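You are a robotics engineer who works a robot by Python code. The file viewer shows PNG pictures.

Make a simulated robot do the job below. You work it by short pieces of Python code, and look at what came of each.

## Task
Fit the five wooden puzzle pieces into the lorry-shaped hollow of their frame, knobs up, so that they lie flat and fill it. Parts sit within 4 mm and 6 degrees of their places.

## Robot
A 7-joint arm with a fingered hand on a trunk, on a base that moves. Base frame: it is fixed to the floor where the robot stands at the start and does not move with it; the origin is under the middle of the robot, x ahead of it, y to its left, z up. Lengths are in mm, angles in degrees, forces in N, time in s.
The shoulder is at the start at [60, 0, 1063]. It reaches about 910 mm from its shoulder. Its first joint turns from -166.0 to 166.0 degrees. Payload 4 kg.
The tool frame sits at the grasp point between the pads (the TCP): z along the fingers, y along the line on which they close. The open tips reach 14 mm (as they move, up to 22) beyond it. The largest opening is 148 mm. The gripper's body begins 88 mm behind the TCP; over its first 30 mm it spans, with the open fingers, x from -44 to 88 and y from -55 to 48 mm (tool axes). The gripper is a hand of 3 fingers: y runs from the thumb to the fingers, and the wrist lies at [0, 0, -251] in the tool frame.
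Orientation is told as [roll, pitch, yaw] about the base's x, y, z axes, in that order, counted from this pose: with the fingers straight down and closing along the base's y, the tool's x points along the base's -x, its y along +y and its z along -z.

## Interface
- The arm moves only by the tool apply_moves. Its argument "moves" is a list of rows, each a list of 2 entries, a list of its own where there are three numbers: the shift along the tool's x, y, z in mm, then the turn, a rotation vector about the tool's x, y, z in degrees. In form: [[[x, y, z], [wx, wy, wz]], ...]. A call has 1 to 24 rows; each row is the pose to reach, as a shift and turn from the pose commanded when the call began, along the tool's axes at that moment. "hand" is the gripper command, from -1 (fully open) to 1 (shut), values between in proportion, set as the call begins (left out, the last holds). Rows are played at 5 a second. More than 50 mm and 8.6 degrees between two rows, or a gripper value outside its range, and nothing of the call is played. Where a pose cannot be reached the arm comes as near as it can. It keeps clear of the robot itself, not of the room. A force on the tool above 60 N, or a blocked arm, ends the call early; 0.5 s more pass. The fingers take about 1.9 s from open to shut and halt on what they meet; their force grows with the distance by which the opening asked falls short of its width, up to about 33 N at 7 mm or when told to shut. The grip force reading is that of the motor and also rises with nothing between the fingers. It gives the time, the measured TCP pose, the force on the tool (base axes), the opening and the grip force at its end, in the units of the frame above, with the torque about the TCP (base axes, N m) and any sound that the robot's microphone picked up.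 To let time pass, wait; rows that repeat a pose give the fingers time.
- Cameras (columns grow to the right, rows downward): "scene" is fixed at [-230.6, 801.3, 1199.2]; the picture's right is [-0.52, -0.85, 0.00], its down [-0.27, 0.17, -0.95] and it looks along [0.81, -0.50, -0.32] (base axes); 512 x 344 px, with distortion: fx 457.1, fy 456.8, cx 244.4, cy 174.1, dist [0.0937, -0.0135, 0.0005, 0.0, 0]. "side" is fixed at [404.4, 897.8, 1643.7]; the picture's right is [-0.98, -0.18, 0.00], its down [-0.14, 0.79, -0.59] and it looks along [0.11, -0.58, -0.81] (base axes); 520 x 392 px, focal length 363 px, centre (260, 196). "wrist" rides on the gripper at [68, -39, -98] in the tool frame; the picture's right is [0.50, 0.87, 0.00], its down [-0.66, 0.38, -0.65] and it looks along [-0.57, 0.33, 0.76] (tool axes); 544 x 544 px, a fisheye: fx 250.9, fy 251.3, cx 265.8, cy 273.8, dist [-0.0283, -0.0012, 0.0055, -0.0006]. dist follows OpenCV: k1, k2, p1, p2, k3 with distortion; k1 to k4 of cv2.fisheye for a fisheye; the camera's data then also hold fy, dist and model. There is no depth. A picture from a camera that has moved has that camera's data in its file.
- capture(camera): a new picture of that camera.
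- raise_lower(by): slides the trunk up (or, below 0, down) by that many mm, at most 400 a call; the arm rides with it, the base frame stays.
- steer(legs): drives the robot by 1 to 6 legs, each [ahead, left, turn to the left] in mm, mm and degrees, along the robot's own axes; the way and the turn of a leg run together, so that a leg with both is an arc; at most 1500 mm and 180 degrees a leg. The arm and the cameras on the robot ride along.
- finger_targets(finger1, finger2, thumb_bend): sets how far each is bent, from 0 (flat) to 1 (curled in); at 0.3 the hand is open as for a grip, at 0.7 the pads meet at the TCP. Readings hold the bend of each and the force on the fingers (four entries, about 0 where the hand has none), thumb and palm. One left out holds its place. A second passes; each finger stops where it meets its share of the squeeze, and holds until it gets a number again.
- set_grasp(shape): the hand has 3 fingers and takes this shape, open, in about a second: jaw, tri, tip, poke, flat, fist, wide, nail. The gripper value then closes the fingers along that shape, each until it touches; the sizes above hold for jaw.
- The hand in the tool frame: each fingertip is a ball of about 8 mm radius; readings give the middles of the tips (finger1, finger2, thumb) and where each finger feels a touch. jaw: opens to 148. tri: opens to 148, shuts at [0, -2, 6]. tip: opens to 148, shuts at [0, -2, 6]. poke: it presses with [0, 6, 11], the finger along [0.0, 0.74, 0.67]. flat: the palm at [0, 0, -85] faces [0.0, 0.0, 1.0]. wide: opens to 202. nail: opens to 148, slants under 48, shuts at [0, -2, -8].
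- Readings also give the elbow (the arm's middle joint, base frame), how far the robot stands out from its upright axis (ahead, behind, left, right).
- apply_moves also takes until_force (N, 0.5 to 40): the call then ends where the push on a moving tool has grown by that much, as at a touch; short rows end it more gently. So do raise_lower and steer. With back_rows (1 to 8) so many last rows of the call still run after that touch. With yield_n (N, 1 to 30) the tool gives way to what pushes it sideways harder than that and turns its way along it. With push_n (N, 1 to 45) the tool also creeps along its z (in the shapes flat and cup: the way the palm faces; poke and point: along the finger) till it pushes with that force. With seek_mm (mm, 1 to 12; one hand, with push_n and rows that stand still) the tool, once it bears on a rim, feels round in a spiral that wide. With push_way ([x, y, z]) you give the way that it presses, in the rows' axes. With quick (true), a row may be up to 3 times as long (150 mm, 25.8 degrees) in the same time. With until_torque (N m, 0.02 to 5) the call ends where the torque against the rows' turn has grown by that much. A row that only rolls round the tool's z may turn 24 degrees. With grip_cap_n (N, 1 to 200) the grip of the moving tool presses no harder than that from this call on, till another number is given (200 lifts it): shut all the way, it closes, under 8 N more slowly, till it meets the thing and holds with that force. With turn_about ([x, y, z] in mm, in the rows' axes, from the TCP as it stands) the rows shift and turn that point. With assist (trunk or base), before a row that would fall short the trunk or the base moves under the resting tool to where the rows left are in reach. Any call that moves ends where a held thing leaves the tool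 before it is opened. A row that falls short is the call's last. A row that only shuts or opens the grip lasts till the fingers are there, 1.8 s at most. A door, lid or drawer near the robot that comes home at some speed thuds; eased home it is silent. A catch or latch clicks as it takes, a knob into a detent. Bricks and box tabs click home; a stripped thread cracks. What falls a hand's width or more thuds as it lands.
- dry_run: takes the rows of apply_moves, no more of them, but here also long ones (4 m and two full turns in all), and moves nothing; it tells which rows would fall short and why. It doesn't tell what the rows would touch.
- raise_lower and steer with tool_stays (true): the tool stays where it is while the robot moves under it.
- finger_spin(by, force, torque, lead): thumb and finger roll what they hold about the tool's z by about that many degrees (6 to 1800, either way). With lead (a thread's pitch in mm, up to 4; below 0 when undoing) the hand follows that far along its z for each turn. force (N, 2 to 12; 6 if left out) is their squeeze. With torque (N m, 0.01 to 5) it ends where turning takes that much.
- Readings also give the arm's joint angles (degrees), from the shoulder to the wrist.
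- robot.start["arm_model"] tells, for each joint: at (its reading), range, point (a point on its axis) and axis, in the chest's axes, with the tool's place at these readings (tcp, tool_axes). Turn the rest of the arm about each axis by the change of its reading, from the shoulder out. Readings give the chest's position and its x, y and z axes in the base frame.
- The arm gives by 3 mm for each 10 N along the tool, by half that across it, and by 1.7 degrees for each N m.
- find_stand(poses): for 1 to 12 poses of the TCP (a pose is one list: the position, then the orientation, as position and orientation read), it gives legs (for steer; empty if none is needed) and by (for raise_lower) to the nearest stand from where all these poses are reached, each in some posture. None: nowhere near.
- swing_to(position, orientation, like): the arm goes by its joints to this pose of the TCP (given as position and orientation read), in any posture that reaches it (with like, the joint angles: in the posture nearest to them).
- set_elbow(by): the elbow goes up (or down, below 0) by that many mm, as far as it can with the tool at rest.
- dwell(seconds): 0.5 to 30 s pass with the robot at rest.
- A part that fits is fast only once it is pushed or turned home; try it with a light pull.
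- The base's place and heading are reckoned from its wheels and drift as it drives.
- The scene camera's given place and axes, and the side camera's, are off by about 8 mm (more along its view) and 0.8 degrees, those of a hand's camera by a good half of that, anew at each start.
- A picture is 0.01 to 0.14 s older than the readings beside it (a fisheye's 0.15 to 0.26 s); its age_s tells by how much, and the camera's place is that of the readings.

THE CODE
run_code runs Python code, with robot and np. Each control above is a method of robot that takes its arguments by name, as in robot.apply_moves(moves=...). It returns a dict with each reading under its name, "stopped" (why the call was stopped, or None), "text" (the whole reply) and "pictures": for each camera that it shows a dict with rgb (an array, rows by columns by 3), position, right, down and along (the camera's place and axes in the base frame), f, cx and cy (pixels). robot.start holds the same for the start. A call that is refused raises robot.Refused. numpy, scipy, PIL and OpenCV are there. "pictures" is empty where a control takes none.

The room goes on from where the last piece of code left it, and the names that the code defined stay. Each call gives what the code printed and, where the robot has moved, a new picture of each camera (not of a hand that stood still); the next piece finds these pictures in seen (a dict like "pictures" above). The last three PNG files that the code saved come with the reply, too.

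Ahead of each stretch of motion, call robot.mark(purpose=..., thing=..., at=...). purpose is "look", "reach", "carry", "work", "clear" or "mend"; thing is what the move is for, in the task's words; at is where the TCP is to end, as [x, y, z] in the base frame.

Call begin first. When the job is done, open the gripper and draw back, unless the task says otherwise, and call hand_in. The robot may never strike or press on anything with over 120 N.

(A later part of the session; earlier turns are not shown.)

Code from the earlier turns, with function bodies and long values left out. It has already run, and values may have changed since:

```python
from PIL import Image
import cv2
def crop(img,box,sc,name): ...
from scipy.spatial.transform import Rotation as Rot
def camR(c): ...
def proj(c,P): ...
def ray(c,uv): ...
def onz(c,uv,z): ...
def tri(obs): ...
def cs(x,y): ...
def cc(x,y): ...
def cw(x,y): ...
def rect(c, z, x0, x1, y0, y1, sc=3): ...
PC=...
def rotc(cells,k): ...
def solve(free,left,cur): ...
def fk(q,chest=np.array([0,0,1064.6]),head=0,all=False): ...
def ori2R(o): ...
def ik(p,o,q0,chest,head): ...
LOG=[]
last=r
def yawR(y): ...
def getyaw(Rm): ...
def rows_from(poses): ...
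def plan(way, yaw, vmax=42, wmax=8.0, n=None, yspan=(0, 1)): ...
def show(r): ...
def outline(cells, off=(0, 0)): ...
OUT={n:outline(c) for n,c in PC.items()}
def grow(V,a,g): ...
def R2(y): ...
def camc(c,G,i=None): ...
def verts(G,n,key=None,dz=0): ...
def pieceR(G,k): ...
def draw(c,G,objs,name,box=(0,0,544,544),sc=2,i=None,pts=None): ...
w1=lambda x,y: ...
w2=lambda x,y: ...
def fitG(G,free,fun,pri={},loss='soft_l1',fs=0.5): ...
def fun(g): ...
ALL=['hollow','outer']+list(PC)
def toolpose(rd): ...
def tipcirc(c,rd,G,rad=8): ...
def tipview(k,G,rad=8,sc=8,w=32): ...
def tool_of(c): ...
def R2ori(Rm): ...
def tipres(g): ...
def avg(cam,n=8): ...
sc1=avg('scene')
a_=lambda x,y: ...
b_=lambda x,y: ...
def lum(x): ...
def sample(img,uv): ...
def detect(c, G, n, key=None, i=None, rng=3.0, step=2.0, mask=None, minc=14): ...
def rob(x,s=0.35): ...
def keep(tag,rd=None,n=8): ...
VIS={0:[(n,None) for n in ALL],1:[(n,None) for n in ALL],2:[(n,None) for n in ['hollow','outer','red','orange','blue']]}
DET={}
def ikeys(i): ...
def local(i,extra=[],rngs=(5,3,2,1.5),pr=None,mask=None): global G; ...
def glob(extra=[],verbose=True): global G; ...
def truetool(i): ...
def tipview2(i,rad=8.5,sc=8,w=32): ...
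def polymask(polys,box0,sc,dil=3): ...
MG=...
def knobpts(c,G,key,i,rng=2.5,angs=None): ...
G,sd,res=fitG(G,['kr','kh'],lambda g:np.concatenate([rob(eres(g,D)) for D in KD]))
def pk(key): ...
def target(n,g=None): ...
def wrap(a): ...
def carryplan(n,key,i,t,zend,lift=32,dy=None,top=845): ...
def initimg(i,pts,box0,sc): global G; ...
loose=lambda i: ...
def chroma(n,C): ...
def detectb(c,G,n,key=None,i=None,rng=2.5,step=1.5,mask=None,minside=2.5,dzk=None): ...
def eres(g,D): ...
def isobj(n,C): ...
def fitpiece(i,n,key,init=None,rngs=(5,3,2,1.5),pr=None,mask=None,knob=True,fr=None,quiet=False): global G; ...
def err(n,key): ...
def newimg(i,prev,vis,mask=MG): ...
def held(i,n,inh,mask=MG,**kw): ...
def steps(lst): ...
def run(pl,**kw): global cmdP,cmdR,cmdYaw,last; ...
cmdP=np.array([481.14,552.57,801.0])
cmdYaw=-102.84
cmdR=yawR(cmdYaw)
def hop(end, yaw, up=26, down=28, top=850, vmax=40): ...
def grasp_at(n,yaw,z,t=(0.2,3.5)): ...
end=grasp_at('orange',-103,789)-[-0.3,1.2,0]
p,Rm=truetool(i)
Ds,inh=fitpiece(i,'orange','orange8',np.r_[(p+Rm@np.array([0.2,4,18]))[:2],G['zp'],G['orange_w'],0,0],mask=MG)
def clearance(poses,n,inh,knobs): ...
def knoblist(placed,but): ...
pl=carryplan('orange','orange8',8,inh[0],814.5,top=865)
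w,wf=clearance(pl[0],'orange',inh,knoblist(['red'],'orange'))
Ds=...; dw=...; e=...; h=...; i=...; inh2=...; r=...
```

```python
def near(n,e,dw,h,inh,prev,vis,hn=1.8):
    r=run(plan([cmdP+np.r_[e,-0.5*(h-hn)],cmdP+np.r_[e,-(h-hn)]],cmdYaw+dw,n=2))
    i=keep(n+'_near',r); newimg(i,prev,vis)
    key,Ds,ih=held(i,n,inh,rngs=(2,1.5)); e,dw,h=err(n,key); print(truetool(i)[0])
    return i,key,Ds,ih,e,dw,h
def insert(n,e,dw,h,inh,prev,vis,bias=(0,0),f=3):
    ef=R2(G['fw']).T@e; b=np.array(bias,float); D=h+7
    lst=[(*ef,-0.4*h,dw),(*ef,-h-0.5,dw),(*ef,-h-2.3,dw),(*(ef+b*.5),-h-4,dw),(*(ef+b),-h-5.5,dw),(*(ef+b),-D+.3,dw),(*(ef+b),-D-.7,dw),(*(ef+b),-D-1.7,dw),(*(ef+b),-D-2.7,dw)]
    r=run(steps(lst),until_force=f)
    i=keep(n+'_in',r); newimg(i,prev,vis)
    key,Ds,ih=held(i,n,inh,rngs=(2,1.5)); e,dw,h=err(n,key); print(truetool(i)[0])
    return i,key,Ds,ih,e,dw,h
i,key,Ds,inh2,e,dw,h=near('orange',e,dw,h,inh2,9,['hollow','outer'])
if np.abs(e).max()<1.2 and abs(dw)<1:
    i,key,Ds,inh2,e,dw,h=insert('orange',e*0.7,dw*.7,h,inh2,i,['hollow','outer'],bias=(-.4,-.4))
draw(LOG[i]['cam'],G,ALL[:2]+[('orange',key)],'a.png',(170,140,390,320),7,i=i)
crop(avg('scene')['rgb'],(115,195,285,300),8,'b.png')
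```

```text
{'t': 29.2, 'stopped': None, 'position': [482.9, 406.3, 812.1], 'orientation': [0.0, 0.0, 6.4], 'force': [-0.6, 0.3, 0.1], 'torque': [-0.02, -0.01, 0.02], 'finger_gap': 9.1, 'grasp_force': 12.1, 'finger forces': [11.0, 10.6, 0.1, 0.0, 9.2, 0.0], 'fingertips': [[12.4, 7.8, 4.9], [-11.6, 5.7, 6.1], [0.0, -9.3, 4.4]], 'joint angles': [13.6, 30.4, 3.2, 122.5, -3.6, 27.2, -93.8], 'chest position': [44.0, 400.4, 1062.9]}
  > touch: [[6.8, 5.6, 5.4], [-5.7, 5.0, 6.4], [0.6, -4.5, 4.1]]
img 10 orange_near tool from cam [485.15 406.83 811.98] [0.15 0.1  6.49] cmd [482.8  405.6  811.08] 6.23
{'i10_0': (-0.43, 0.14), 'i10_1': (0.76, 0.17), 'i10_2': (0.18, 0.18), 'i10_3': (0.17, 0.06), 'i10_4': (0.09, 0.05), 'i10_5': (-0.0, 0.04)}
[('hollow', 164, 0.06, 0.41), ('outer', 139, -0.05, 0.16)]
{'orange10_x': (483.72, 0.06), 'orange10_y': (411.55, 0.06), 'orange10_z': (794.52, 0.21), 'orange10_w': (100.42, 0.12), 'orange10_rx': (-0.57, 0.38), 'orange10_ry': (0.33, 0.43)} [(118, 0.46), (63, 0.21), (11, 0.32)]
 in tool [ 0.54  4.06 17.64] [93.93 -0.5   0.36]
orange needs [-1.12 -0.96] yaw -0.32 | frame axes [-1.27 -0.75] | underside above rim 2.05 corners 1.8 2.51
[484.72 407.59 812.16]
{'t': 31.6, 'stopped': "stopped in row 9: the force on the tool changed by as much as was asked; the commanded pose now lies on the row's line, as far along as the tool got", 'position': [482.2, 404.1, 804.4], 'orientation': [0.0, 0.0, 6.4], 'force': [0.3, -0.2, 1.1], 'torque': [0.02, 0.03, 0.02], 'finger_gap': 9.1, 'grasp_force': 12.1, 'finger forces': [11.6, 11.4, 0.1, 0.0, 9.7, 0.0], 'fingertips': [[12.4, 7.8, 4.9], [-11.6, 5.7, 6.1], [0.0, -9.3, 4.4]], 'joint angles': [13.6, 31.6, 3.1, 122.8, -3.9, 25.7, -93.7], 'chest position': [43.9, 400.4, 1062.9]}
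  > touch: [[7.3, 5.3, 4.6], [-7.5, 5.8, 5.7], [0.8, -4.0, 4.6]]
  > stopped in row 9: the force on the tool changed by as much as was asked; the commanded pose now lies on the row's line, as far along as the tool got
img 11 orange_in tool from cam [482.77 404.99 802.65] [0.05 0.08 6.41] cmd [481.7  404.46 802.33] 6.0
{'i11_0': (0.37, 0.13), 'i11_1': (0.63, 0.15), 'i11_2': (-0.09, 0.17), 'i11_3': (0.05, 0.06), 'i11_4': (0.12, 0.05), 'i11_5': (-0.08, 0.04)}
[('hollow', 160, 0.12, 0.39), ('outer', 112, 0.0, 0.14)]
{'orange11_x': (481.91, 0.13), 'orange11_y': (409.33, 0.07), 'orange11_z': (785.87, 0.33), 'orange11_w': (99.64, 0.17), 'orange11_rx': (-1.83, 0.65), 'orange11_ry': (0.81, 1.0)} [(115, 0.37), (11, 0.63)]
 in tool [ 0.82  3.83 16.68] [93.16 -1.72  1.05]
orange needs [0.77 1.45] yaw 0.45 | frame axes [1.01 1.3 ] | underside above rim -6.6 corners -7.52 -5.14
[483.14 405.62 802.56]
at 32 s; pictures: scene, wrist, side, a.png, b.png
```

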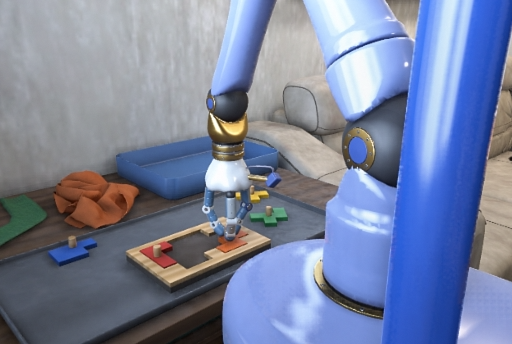

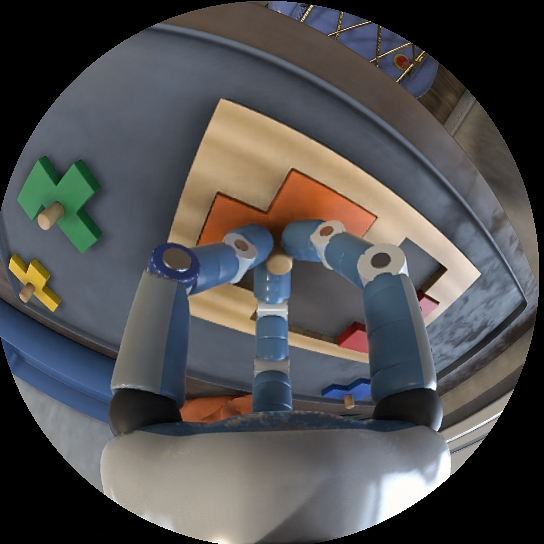

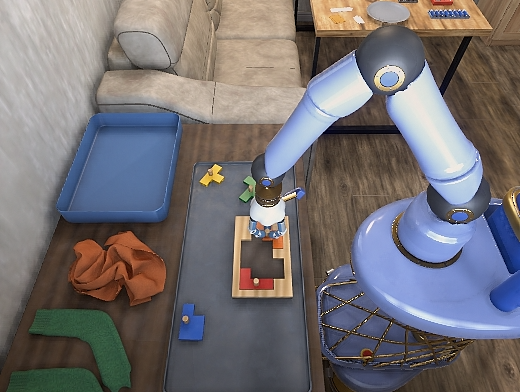

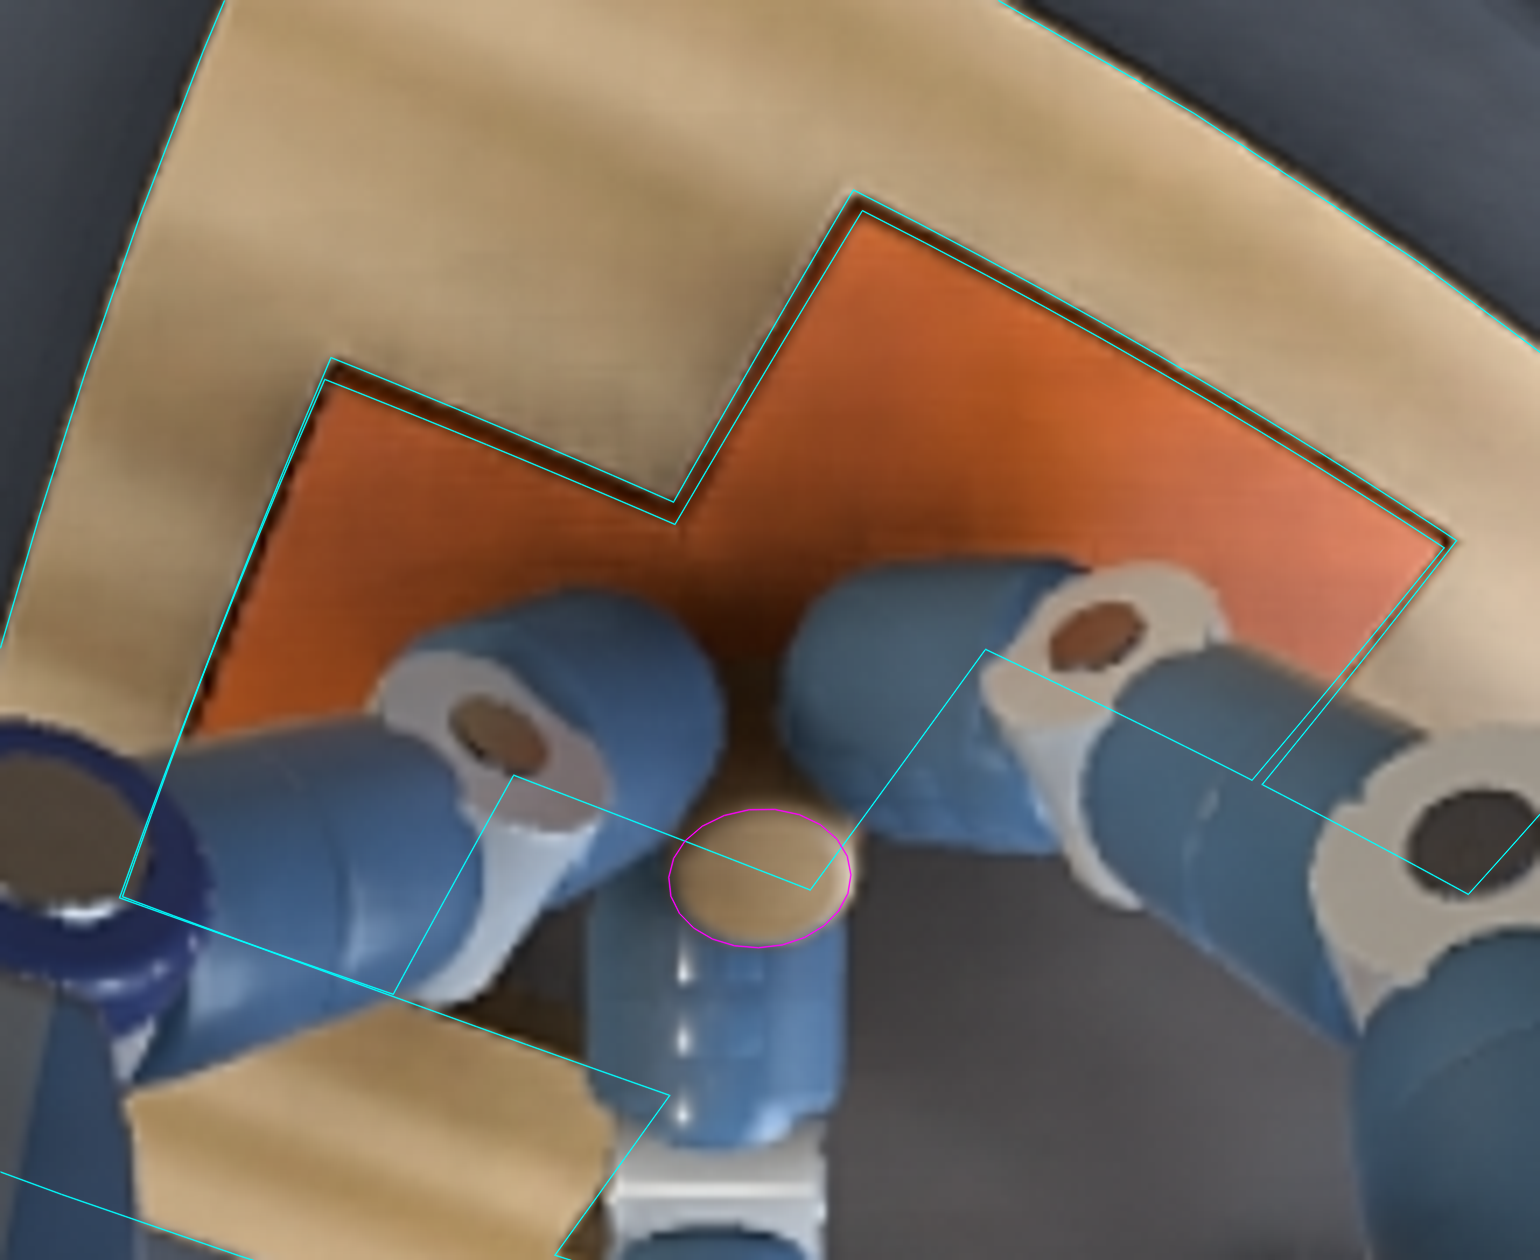

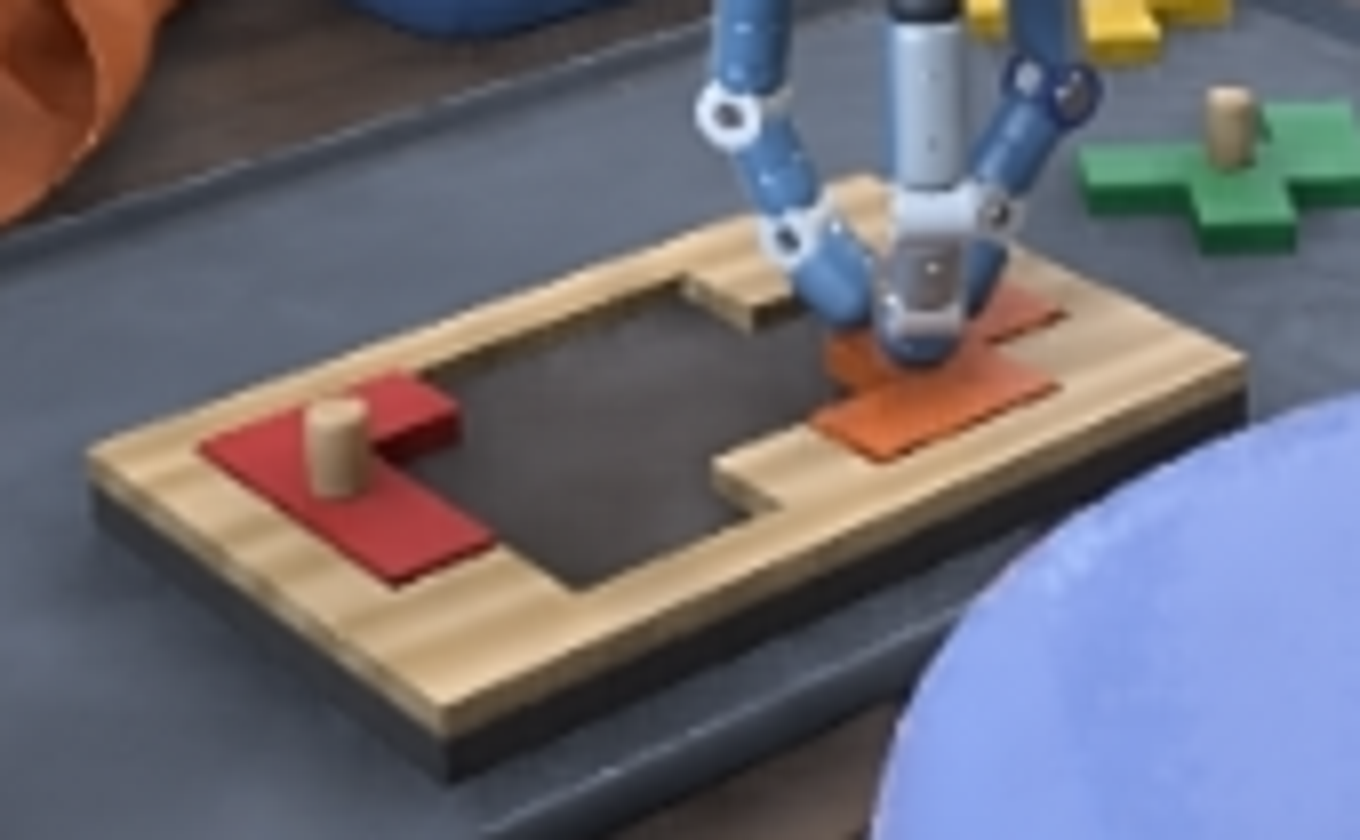

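```python
for i_ in (9,10,11):
    VIS[i_]=[(n,None) for n in ['hollow','outer','green','yellow','blue']]
for rng in (3,1.5):
    for i_ in (9,10,11): DET[i_]=[detect(LOG[i_]['cam'],G,n,key=k,i=i_,rng=rng,mask=MG) for n,k in VIS[i_]]
    G,sd,res=fitG(G,[n+x for n in('green','yellow') for x in('_x','_y','_w')],lambda g:np.concatenate([rob(eres(g,D)) for i_ in DET for D in DET[i_] if D['n'] in('green','yellow')]))
print({k:(round(G[k],2),round(sd[k],2)) for k in sd})
for i_ in DET:
    if 'cmd' in LOG[i_]: print(i_,LOG[i_]['tag'],truetool(i_)[0]-LOG[i_]['cmd'][0],round(getyaw(truetool(i_)[1])-getyaw(LOG[i_]['cmd'][1]),2))
ims=[rect(camc(LOG[k]['cam'],G,k),772,620,760,160,300,4) for k in (0,1,9)]
Image.fromarray(np.hstack(ims)).save('a.png')
crop(sc1['rgb'],(215,175,295,225),14,'b.png')
```

```text
{'green_x': (555.17, np.float64(0.05)), 'green_y': (263.16, np.float64(0.06)), 'green_w': (-26.95, np.float64(0.1)), 'yellow_x': (688.53, np.float64(0.13)), 'yellow_y': (222.78, np.float64(0.18)), 'yellow_w': (-21.73, np.float64(0.26))}
2 red_low [1.2  0.16 0.87] 0.23
3 red_grip [ 0.35  0.04 -0.93] 0.21
4 red_above [-0.25  2.63  0.37] 0.47
5 red_near [-0.46  1.34  0.66] 0.05
6 red_in [ 0.14  1.97 -1.77] 0.05
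7 orange_open [0.73 1.4  1.34] 0.33
8 orange_grip [1.05 1.62 0.78] 0.26
9 orange_above [0.76 0.81 0.81] -0.02
10 orange_near [1.92 1.99 1.08] 0.26
11 orange_in [1.45 1.15 0.23] 0.48
at 32 s; pictures: a.png, b.png
```

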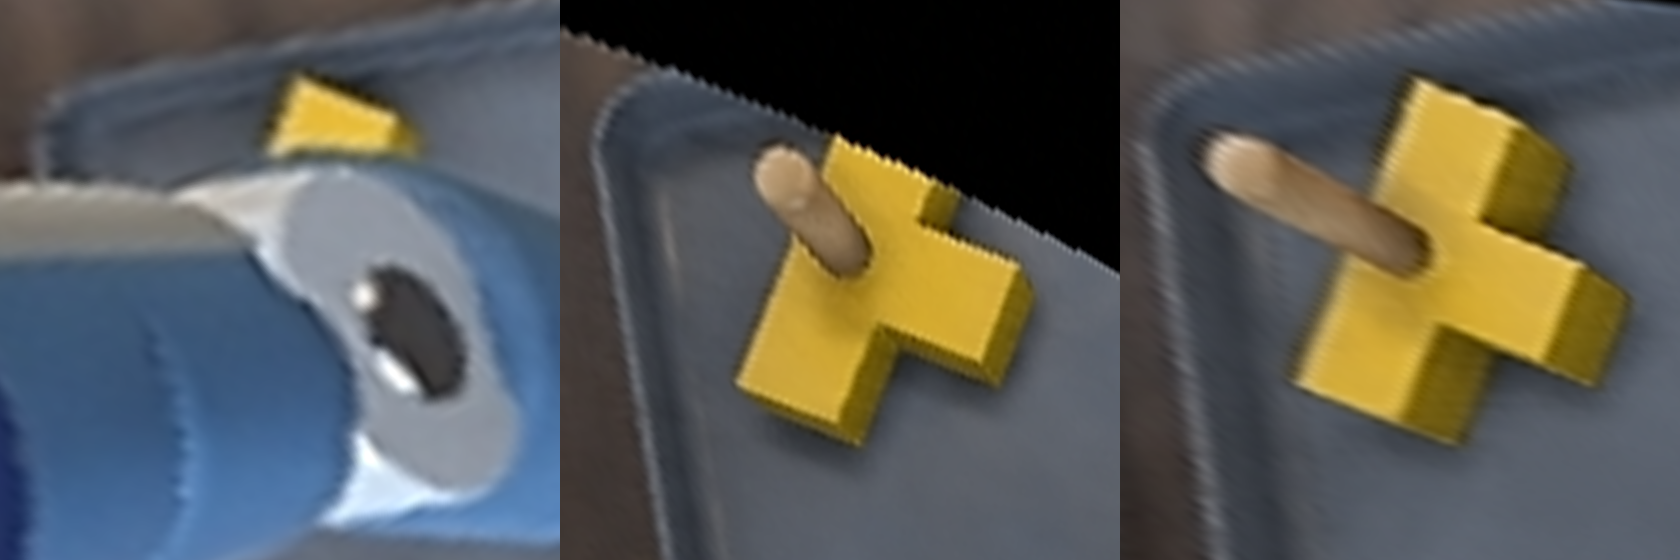

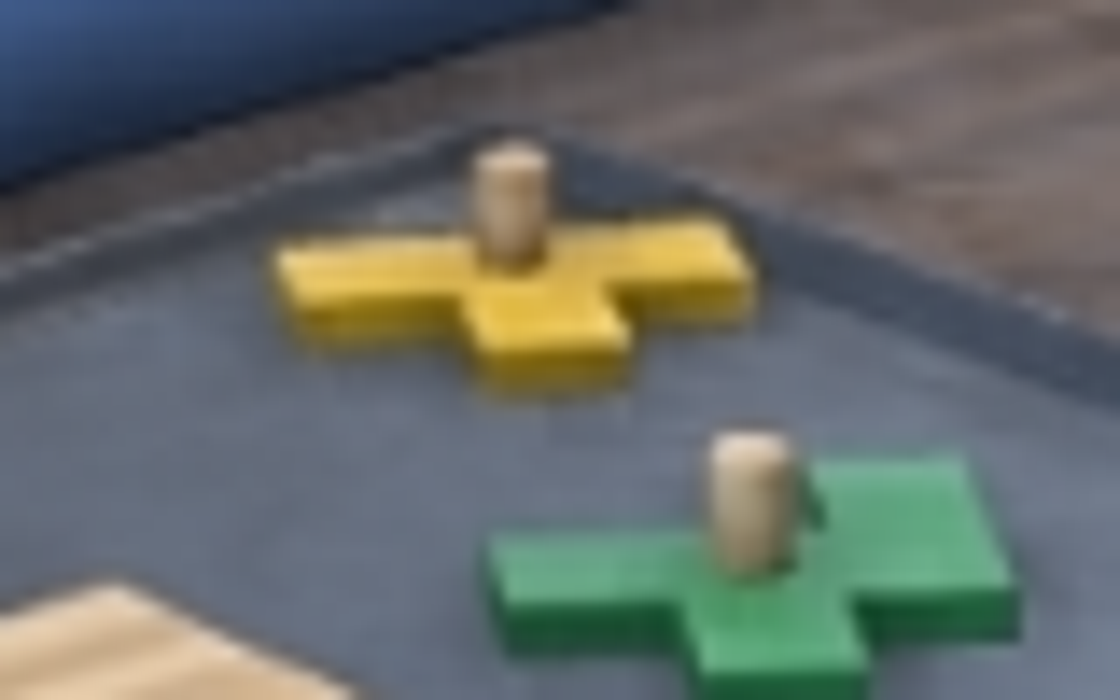

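```python
def release(n,hand=0.45):
    robot.mark(purpose='clear',thing=n+' puzzle piece',at=list(map(float,cmdP+[0,0,26])))
    return run(([(cmdP.copy(),cmdR.copy())],cmdYaw),hand=hand)
def goto(n,yaw,z,vis,off=(0.8,1.0),top=850):
    end=grasp_at(n,yaw,z,t=(0.4,3.8))-np.r_[off,0]; pl=hop(end,yaw,top=top)
    d=robot.dry_run(moves=rows_from(pl[0]))['text']; print(len(pl[0]),end,d)
    assert d.startswith('every row')
    robot.mark(purpose='reach',thing=n+' puzzle piece',at=list(map(float,end)))
    r=run(pl); i=keep(n+'_open',r); newimg(i,None,vis,mask=None)
    p,Rm=truetool(i); print(p,'knob in tool',Rm.T@(np.array([G[n+'_x'],G[n+'_y'],G['zp']])-p)); return i
pl=hop(grasp_at('yellow',6,790),6); d=robot.dry_run(moves=rows_from(pl[0]))['text']; print(d)
if d.startswith('every row'):
    release('orange')
    i=goto('yellow',6,790,['hollow','outer','yellow','green'])
    draw(LOG[i]['cam'],G,ALL[:2]+['yellow','green'],'a.png',(100,100,460,400),4,i=i)
```

```text
every row is in reach
fingertips at the last pose, as now bent (base frame): [[677.0, 226.0, 786.0], [700.0, 227.0, 785.0], [691.0, 211.0, 786.0]]
{'t': 32.9, 'stopped': None, 'position': [482.1, 404.2, 804.0], 'orientation': [0.0, 0.0, 6.4], 'force': [-0.6, 0.1, 0.0], 'torque': [0.01, -0.03, -0.01], 'finger_gap': 41.0, 'grasp_force': 0.0, 'finger forces': [0.1, 0.1, 0.0, 0.1, 0.0, 0.0], 'fingertips': [[25.2, 14.0, 6.3], [-24.3, 14.5, 5.5], [0.2, -26.9, 5.4]], 'joint angles': [13.6, 31.7, 3.1, 122.8, -3.9, 25.7, -93.7], 'chest position': [43.9, 400.4, 1062.9]}
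  > mean force: [0.13, -0.2, 0.67]
16 [688.52 218.05 790.  ] every row is in reach
fingertips at the last pose, as now bent (base frame): [[663.0, 230.0, 785.0], [712.0, 235.0, 785.0], [692.0, 191.0, 785.0]]
{'t': 36.3, 'stopped': None, 'position': [688.9, 219.5, 791.6], 'orientation': [0.0, 0.0, 6.4], 'force': [0.0, 0.1, 0.4], 'torque': [0.0, 0.04, 0.01], 'finger_gap': 41.6, 'grasp_force': 0.0, 'finger forces': [0.0, 0.0, 0.0, 0.0, 0.0, 0.0], 'fingertips': [[25.2, 14.0, 6.3], [-24.3, 14.5, 5.5], [0.2, -26.9, 5.4]], 'joint angles': [30.1, 64.6, 4.2, 55.9, -4.5, 59.8, -112.2], 'chest position': [43.9, 400.4, 1062.9]}
img 12 yellow_open tool from cam [690.25 219.38 791.56] [0.   0.12 6.48] cmd [688.52 218.05 790.  ] 6
{'i12_0': (-2.15, 0.24), 'i12_1': (0.59, 0.21), 'i12_2': (1.07, 0.17), 'i12_3': (-0.01, 0.1), 'i12_4': (0.14, 0.08), 'i12_5': (0.17, 0.05)}
[('outer', 4, 0.42, 0.03), ('yellow', 65, -0.02, 0.38), ('green', 69, 0.18, 0.42)]
[688.1  219.97 792.63] knob in tool [-0.73  2.75 20.89]
at 36 s; pictures: scene, wrist, side, a.png
```

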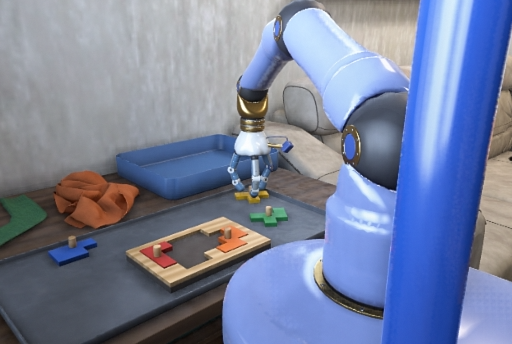

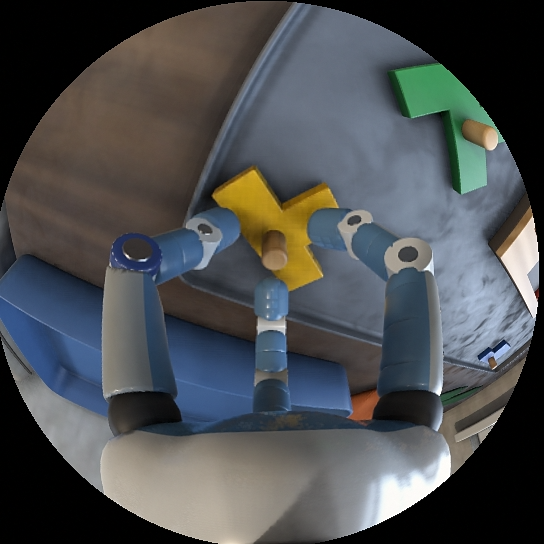

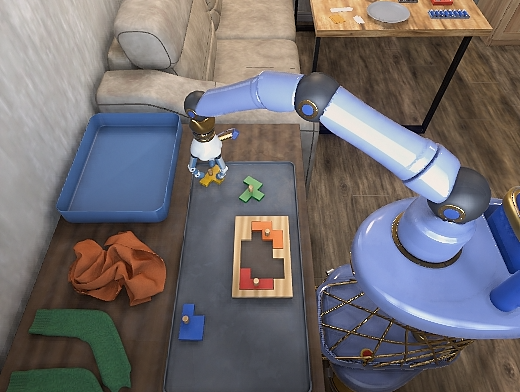

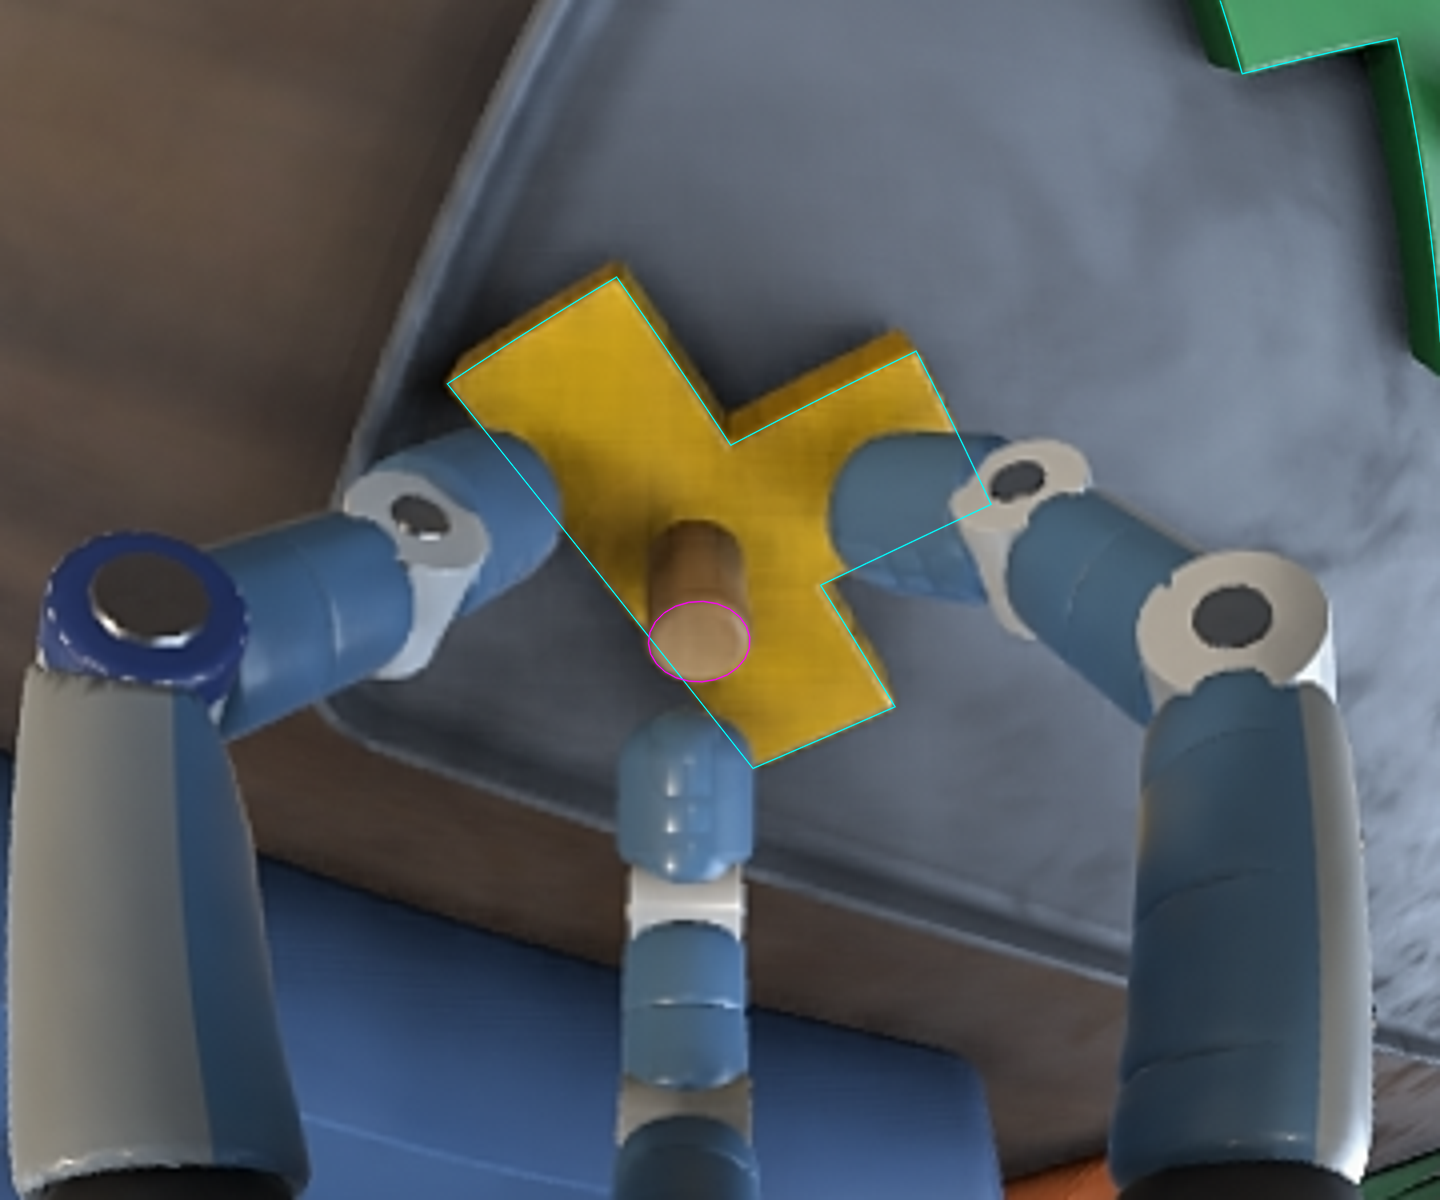

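```python
def grip(n,prev,vis,d=(0,0,0)):
    q=cmdP+np.array(d,float)
    r=run(([(q.copy(),cmdR.copy())]*(1 if not np.any(d) else 2),cmdYaw),hand=1,grip_cap_n=12)
    if r['grasp_force']<9: r=robot.dwell(seconds=1.0); show(r)
    i=keep(n+'_grip',r); newimg(i,prev,vis); p,Rm=truetool(i); key=f'{n}{i}'
    Ds,ih=fitpiece(i,n,key,np.r_[(p+Rm@np.array([0.4,4,18]))[:2],G['zp'],G[n+'_w'],0,0],mask=MG); print(G['zp'],p)
    return i,key,Ds,ih
i,key,Ds,inh=grip('yellow',12,['hollow','outer','green','blue'],d=(0.5,-0.3,-2.5))
draw(LOG[i]['cam'],G,[('yellow',key)],'a.png',(170,150,380,330),7,i=i,pts=np.vstack([D['uv'] for D in Ds]))
```

```text
{'t': 37.2, 'stopped': None, 'position': [690.4, 219.2, 788.6], 'orientation': [0.0, -0.1, 6.4], 'force': [0.7, -0.2, 2.0], 'torque': [0.03, -0.07, -0.01], 'finger_gap': 25.1, 'grasp_force': 0.1, 'finger forces': [0.0, 1.8, 0.0, 0.0, 0.0, 0.0], 'fingertips': [[17.3, 11.1, 7.1], [-16.6, 9.1, 5.9], [-0.2, -19.3, 6.0]], 'joint angles': [30.2, 65.1, 4.3, 55.4, -4.5, 59.7, -112.3], 'chest position': [43.9, 400.4, 1062.9]}
  > touch: [-, [-13.9, 10.7, 14.9], -]
{'t': 38.3, 'stopped': None, 'position': [690.6, 219.7, 788.8], 'orientation': [0.0, 0.0, 6.4], 'force': [-0.2, 1.3, 0.3], 'torque': [-0.01, 0.03, -0.02], 'finger_gap': 9.7, 'grasp_force': 9.1, 'finger forces': [0.0, 0.0, 0.1, 0.1, 0.0, 0.0], 'fingertips': [[7.9, 6.6, 4.0], [-1.0, 1.3, 1.6], [0.1, -9.6, 3.9]], 'joint angles': [30.1, 65.1, 4.2, 55.4, -4.5, 59.7, -112.2], 'chest position': [44.0, 400.5, 1062.8]}
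  > mean force: [0.34, 0.22, 1.67]
img 13 yellow_grip tool from cam [691.75 220.56 788.31] [-0.07  0.12  6.5 ] cmd [689.02 217.75 787.5 ] 6
{'i13_0': (-2.2, 0.38), 'i13_1': (-1.3, 0.33), 'i13_2': (0.64, 0.6), 'i13_3': (0.09, 0.14), 'i13_4': (-0.09, 0.15), 'i13_5': (0.13, 0.12)}
[('outer', 1, 0.79, 0.0), ('green', 60, 0.06, 0.39)]
code10:61: RuntimeWarning: invalid value encountered in sqrt
  try: sd=dict(zip(free,np.sqrt(np.diag(np.linalg.inv(res.jac.T@res.jac)))))
{'yellow13_x': (717.62, nan), 'yellow13_y': (349.35, 67108864.0), 'yellow13_z': (833.47, nan), 'yellow13_w': (-28.18, -0.0), 'yellow13_rx': (-0.0, 2.0), 'yellow13_ry': (-0.0, 0.0)} [(1, 0.0)]
 in tool [-42.15 126.05 -45.02] [-34.54   0.16  -0.22]
771.7400728594165 [689.55 219.27 788.95]
at 38 s; pictures: scene, wrist, side, a.png
```

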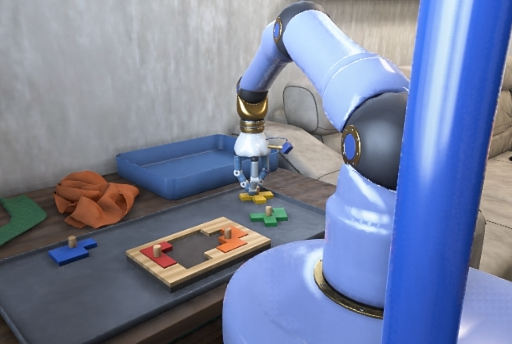

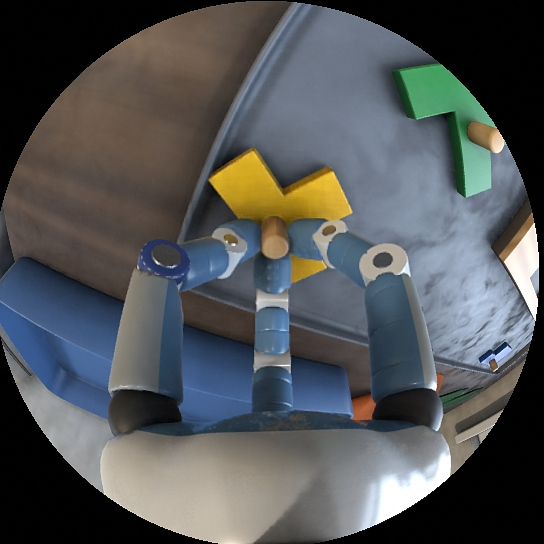

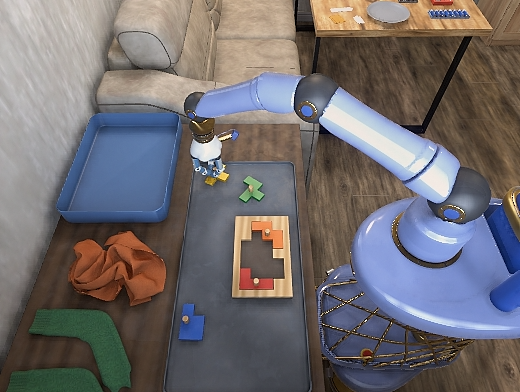

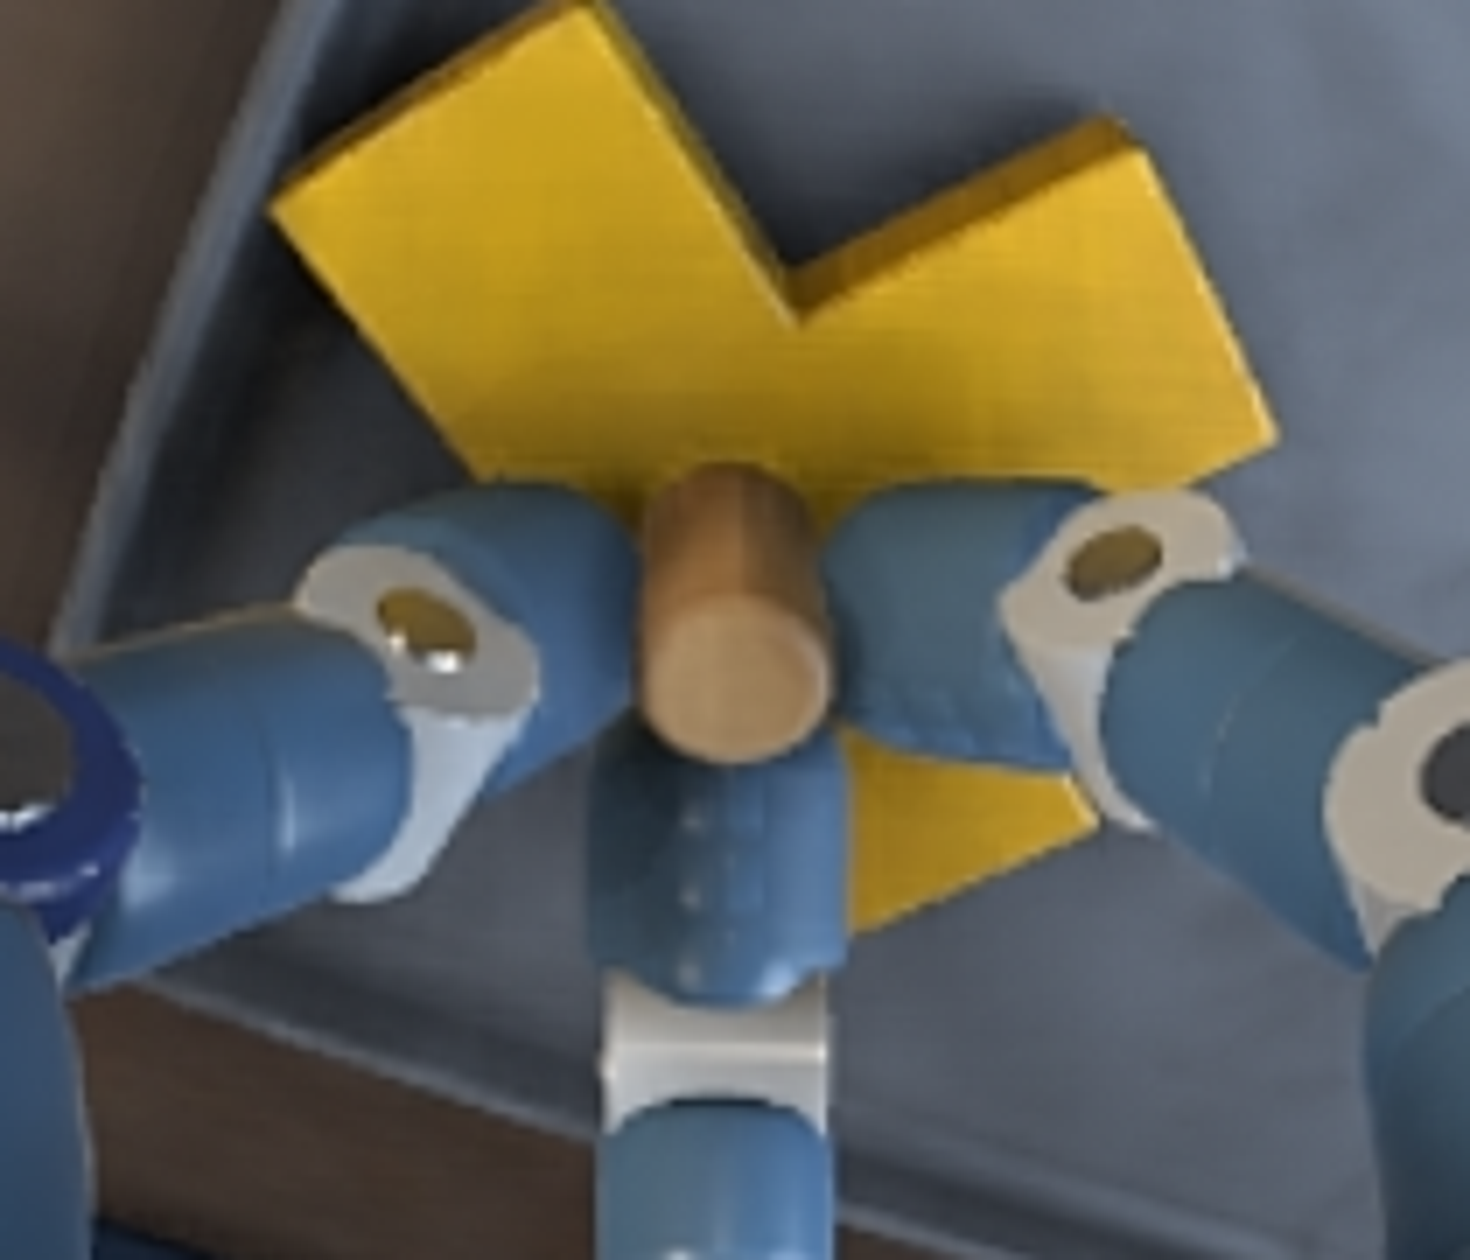

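```python
def initpiece(i,n,key,pts,box0,sc,init):
    global G
    G.update(zip(pk(key),map(float,init))); ob=[]
    for (x,y) in pts:
        uv=np.array(box0)+(np.array([x,y])+.5)/sc-.5; V=verts(G,n,key); j=np.argmin(np.linalg.norm(proj(camc(LOG[i]['cam'],G,i),V)-uv,axis=1)); ob.append((j,uv))
    G,sd,res=fitG(G,[key+'_x',key+'_y',key+'_w'],lambda g:np.concatenate([(proj(camc(LOG[i]['cam'],g,i),verts(g,n,key)[j])[0]-uv) for j,uv in ob])); print(res.fun.round(1))
initpiece(13,'yellow','yellow13',[(268,210),(800,328),(1143,150),(1279,440),(1099,825)],(170,150),7,[677,216,G['zp'],-21,0,0])
Ds,ih=fitpiece(13,'yellow','yellow13',mask=MG,rngs=(3,2,1.5))
draw(LOG[13]['cam'],G,[('yellow','yellow13')],'a.png',(170,130,380,310),6,i=13,pts=np.vstack([D['uv'] for D in Ds]))
```

```text
[ 0.2 -0.  -0.4 -0.5 -0.2 -0.1  0.2  0.3  0.3  0.5]
{'yellow13_x': (680.85, 0.06), 'yellow13_y': (215.34, 0.11), 'yellow13_z': (772.0, 0.18), 'yellow13_w': (-21.55, 0.21), 'yellow13_rx': (0.02, 0.23), 'yellow13_ry': (0.35, 0.37)} [(82, 0.16), (36, 0.15), (11, 0.1)]
 in tool [ 9.02 -2.89 16.99] [-27.91   0.21   0.13]
at 38 s; pictures: a.png
```

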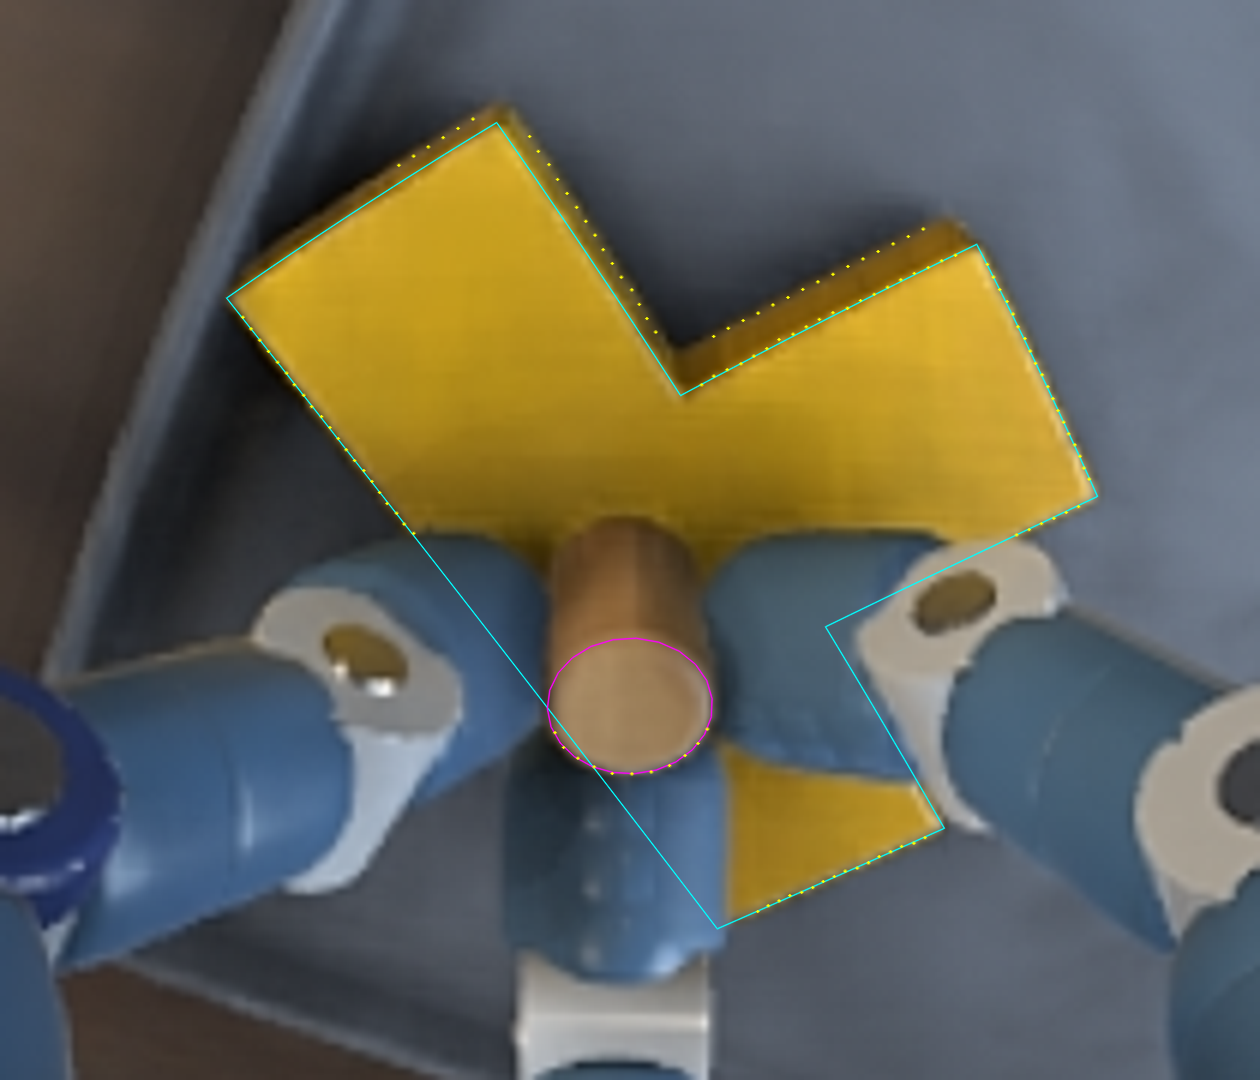

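```python
G.update(yellow_x=G['yellow13_x'],yellow_y=G['yellow13_y'],yellow_w=G['yellow13_w'])
d=grasp_at('yellow',6.3,0,t=(0.4,3.5))[:2]-truetool(13)[0][:2]; print(d)
robot.mark(purpose='mend',thing='yellow puzzle piece',at=list(map(float,cmdP+np.r_[d,2.5])))
r=run(([(cmdP+np.r_[d*f,2.5],cmdR.copy()) for f in(0,0,0.25,0.7,1)],cmdYaw),hand=0.45)
i=keep('yellow_open2',r); newimg(i,13,['hollow','outer','green'],mask=None)
Ds,ih=fitpiece(i,'yellow','yellow14',[G['yellow_x'],G['yellow_y'],G['zp'],G['yellow_w'],0,0])
draw(LOG[i]['cam'],G,[('yellow','yellow14')],'a.png',(170,130,380,330),6,i=i,pts=np.vstack([D['uv'] for D in Ds]))
```

```text
[-7.92 -7.37]
{'t': 39.7, 'stopped': None, 'position': [682.8, 212.4, 790.6], 'orientation': [0.0, -0.1, 6.4], 'force': [0.2, 0.5, 0.8], 'torque': [0.0, 0.0, 0.0], 'finger_gap': 41.2, 'grasp_force': 0.1, 'finger forces': [0.0, 0.0, 0.0, 0.1, 0.0, 0.0], 'fingertips': [[23.9, 14.4, 6.0], [-25.9, 14.2, 6.6], [0.2, -27.7, 5.5]], 'joint angles': [31.1, 63.7, 4.3, 57.9, -4.6, 58.6, -113.0], 'chest position': [44.0, 400.4, 1062.9]}
img 14 yellow_open2 tool from cam [683.2  212.53 790.86] [-0.02  0.03  6.37] cmd [681.1  210.38 790.  ] 6
{'i14_0': (-1.02, 0.41), 'i14_1': (0.21, 0.46), 'i14_2': (-0.17, 0.78), 'i14_3': (0.06, 0.14), 'i14_4': (-0.03, 0.15), 'i14_5': (0.14, 0.13)}
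[('green', 52, -0.03, 0.43)]
{'yellow14_x': (684.43, 1.71), 'yellow14_y': (213.63, 1.62), 'yellow14_z': (770.05, 2.31), 'yellow14_w': (-5.4, 1.87), 'yellow14_rx': (-0.04, 1.2), 'yellow14_ry': (0.6, 1.8)} [(15, 0.3), (13, 0.45)]
 in tool [-2.35  0.66 20.63] [-11.63   0.09   0.53]
at 40 s; pictures: scene, wrist, side, a.png
```

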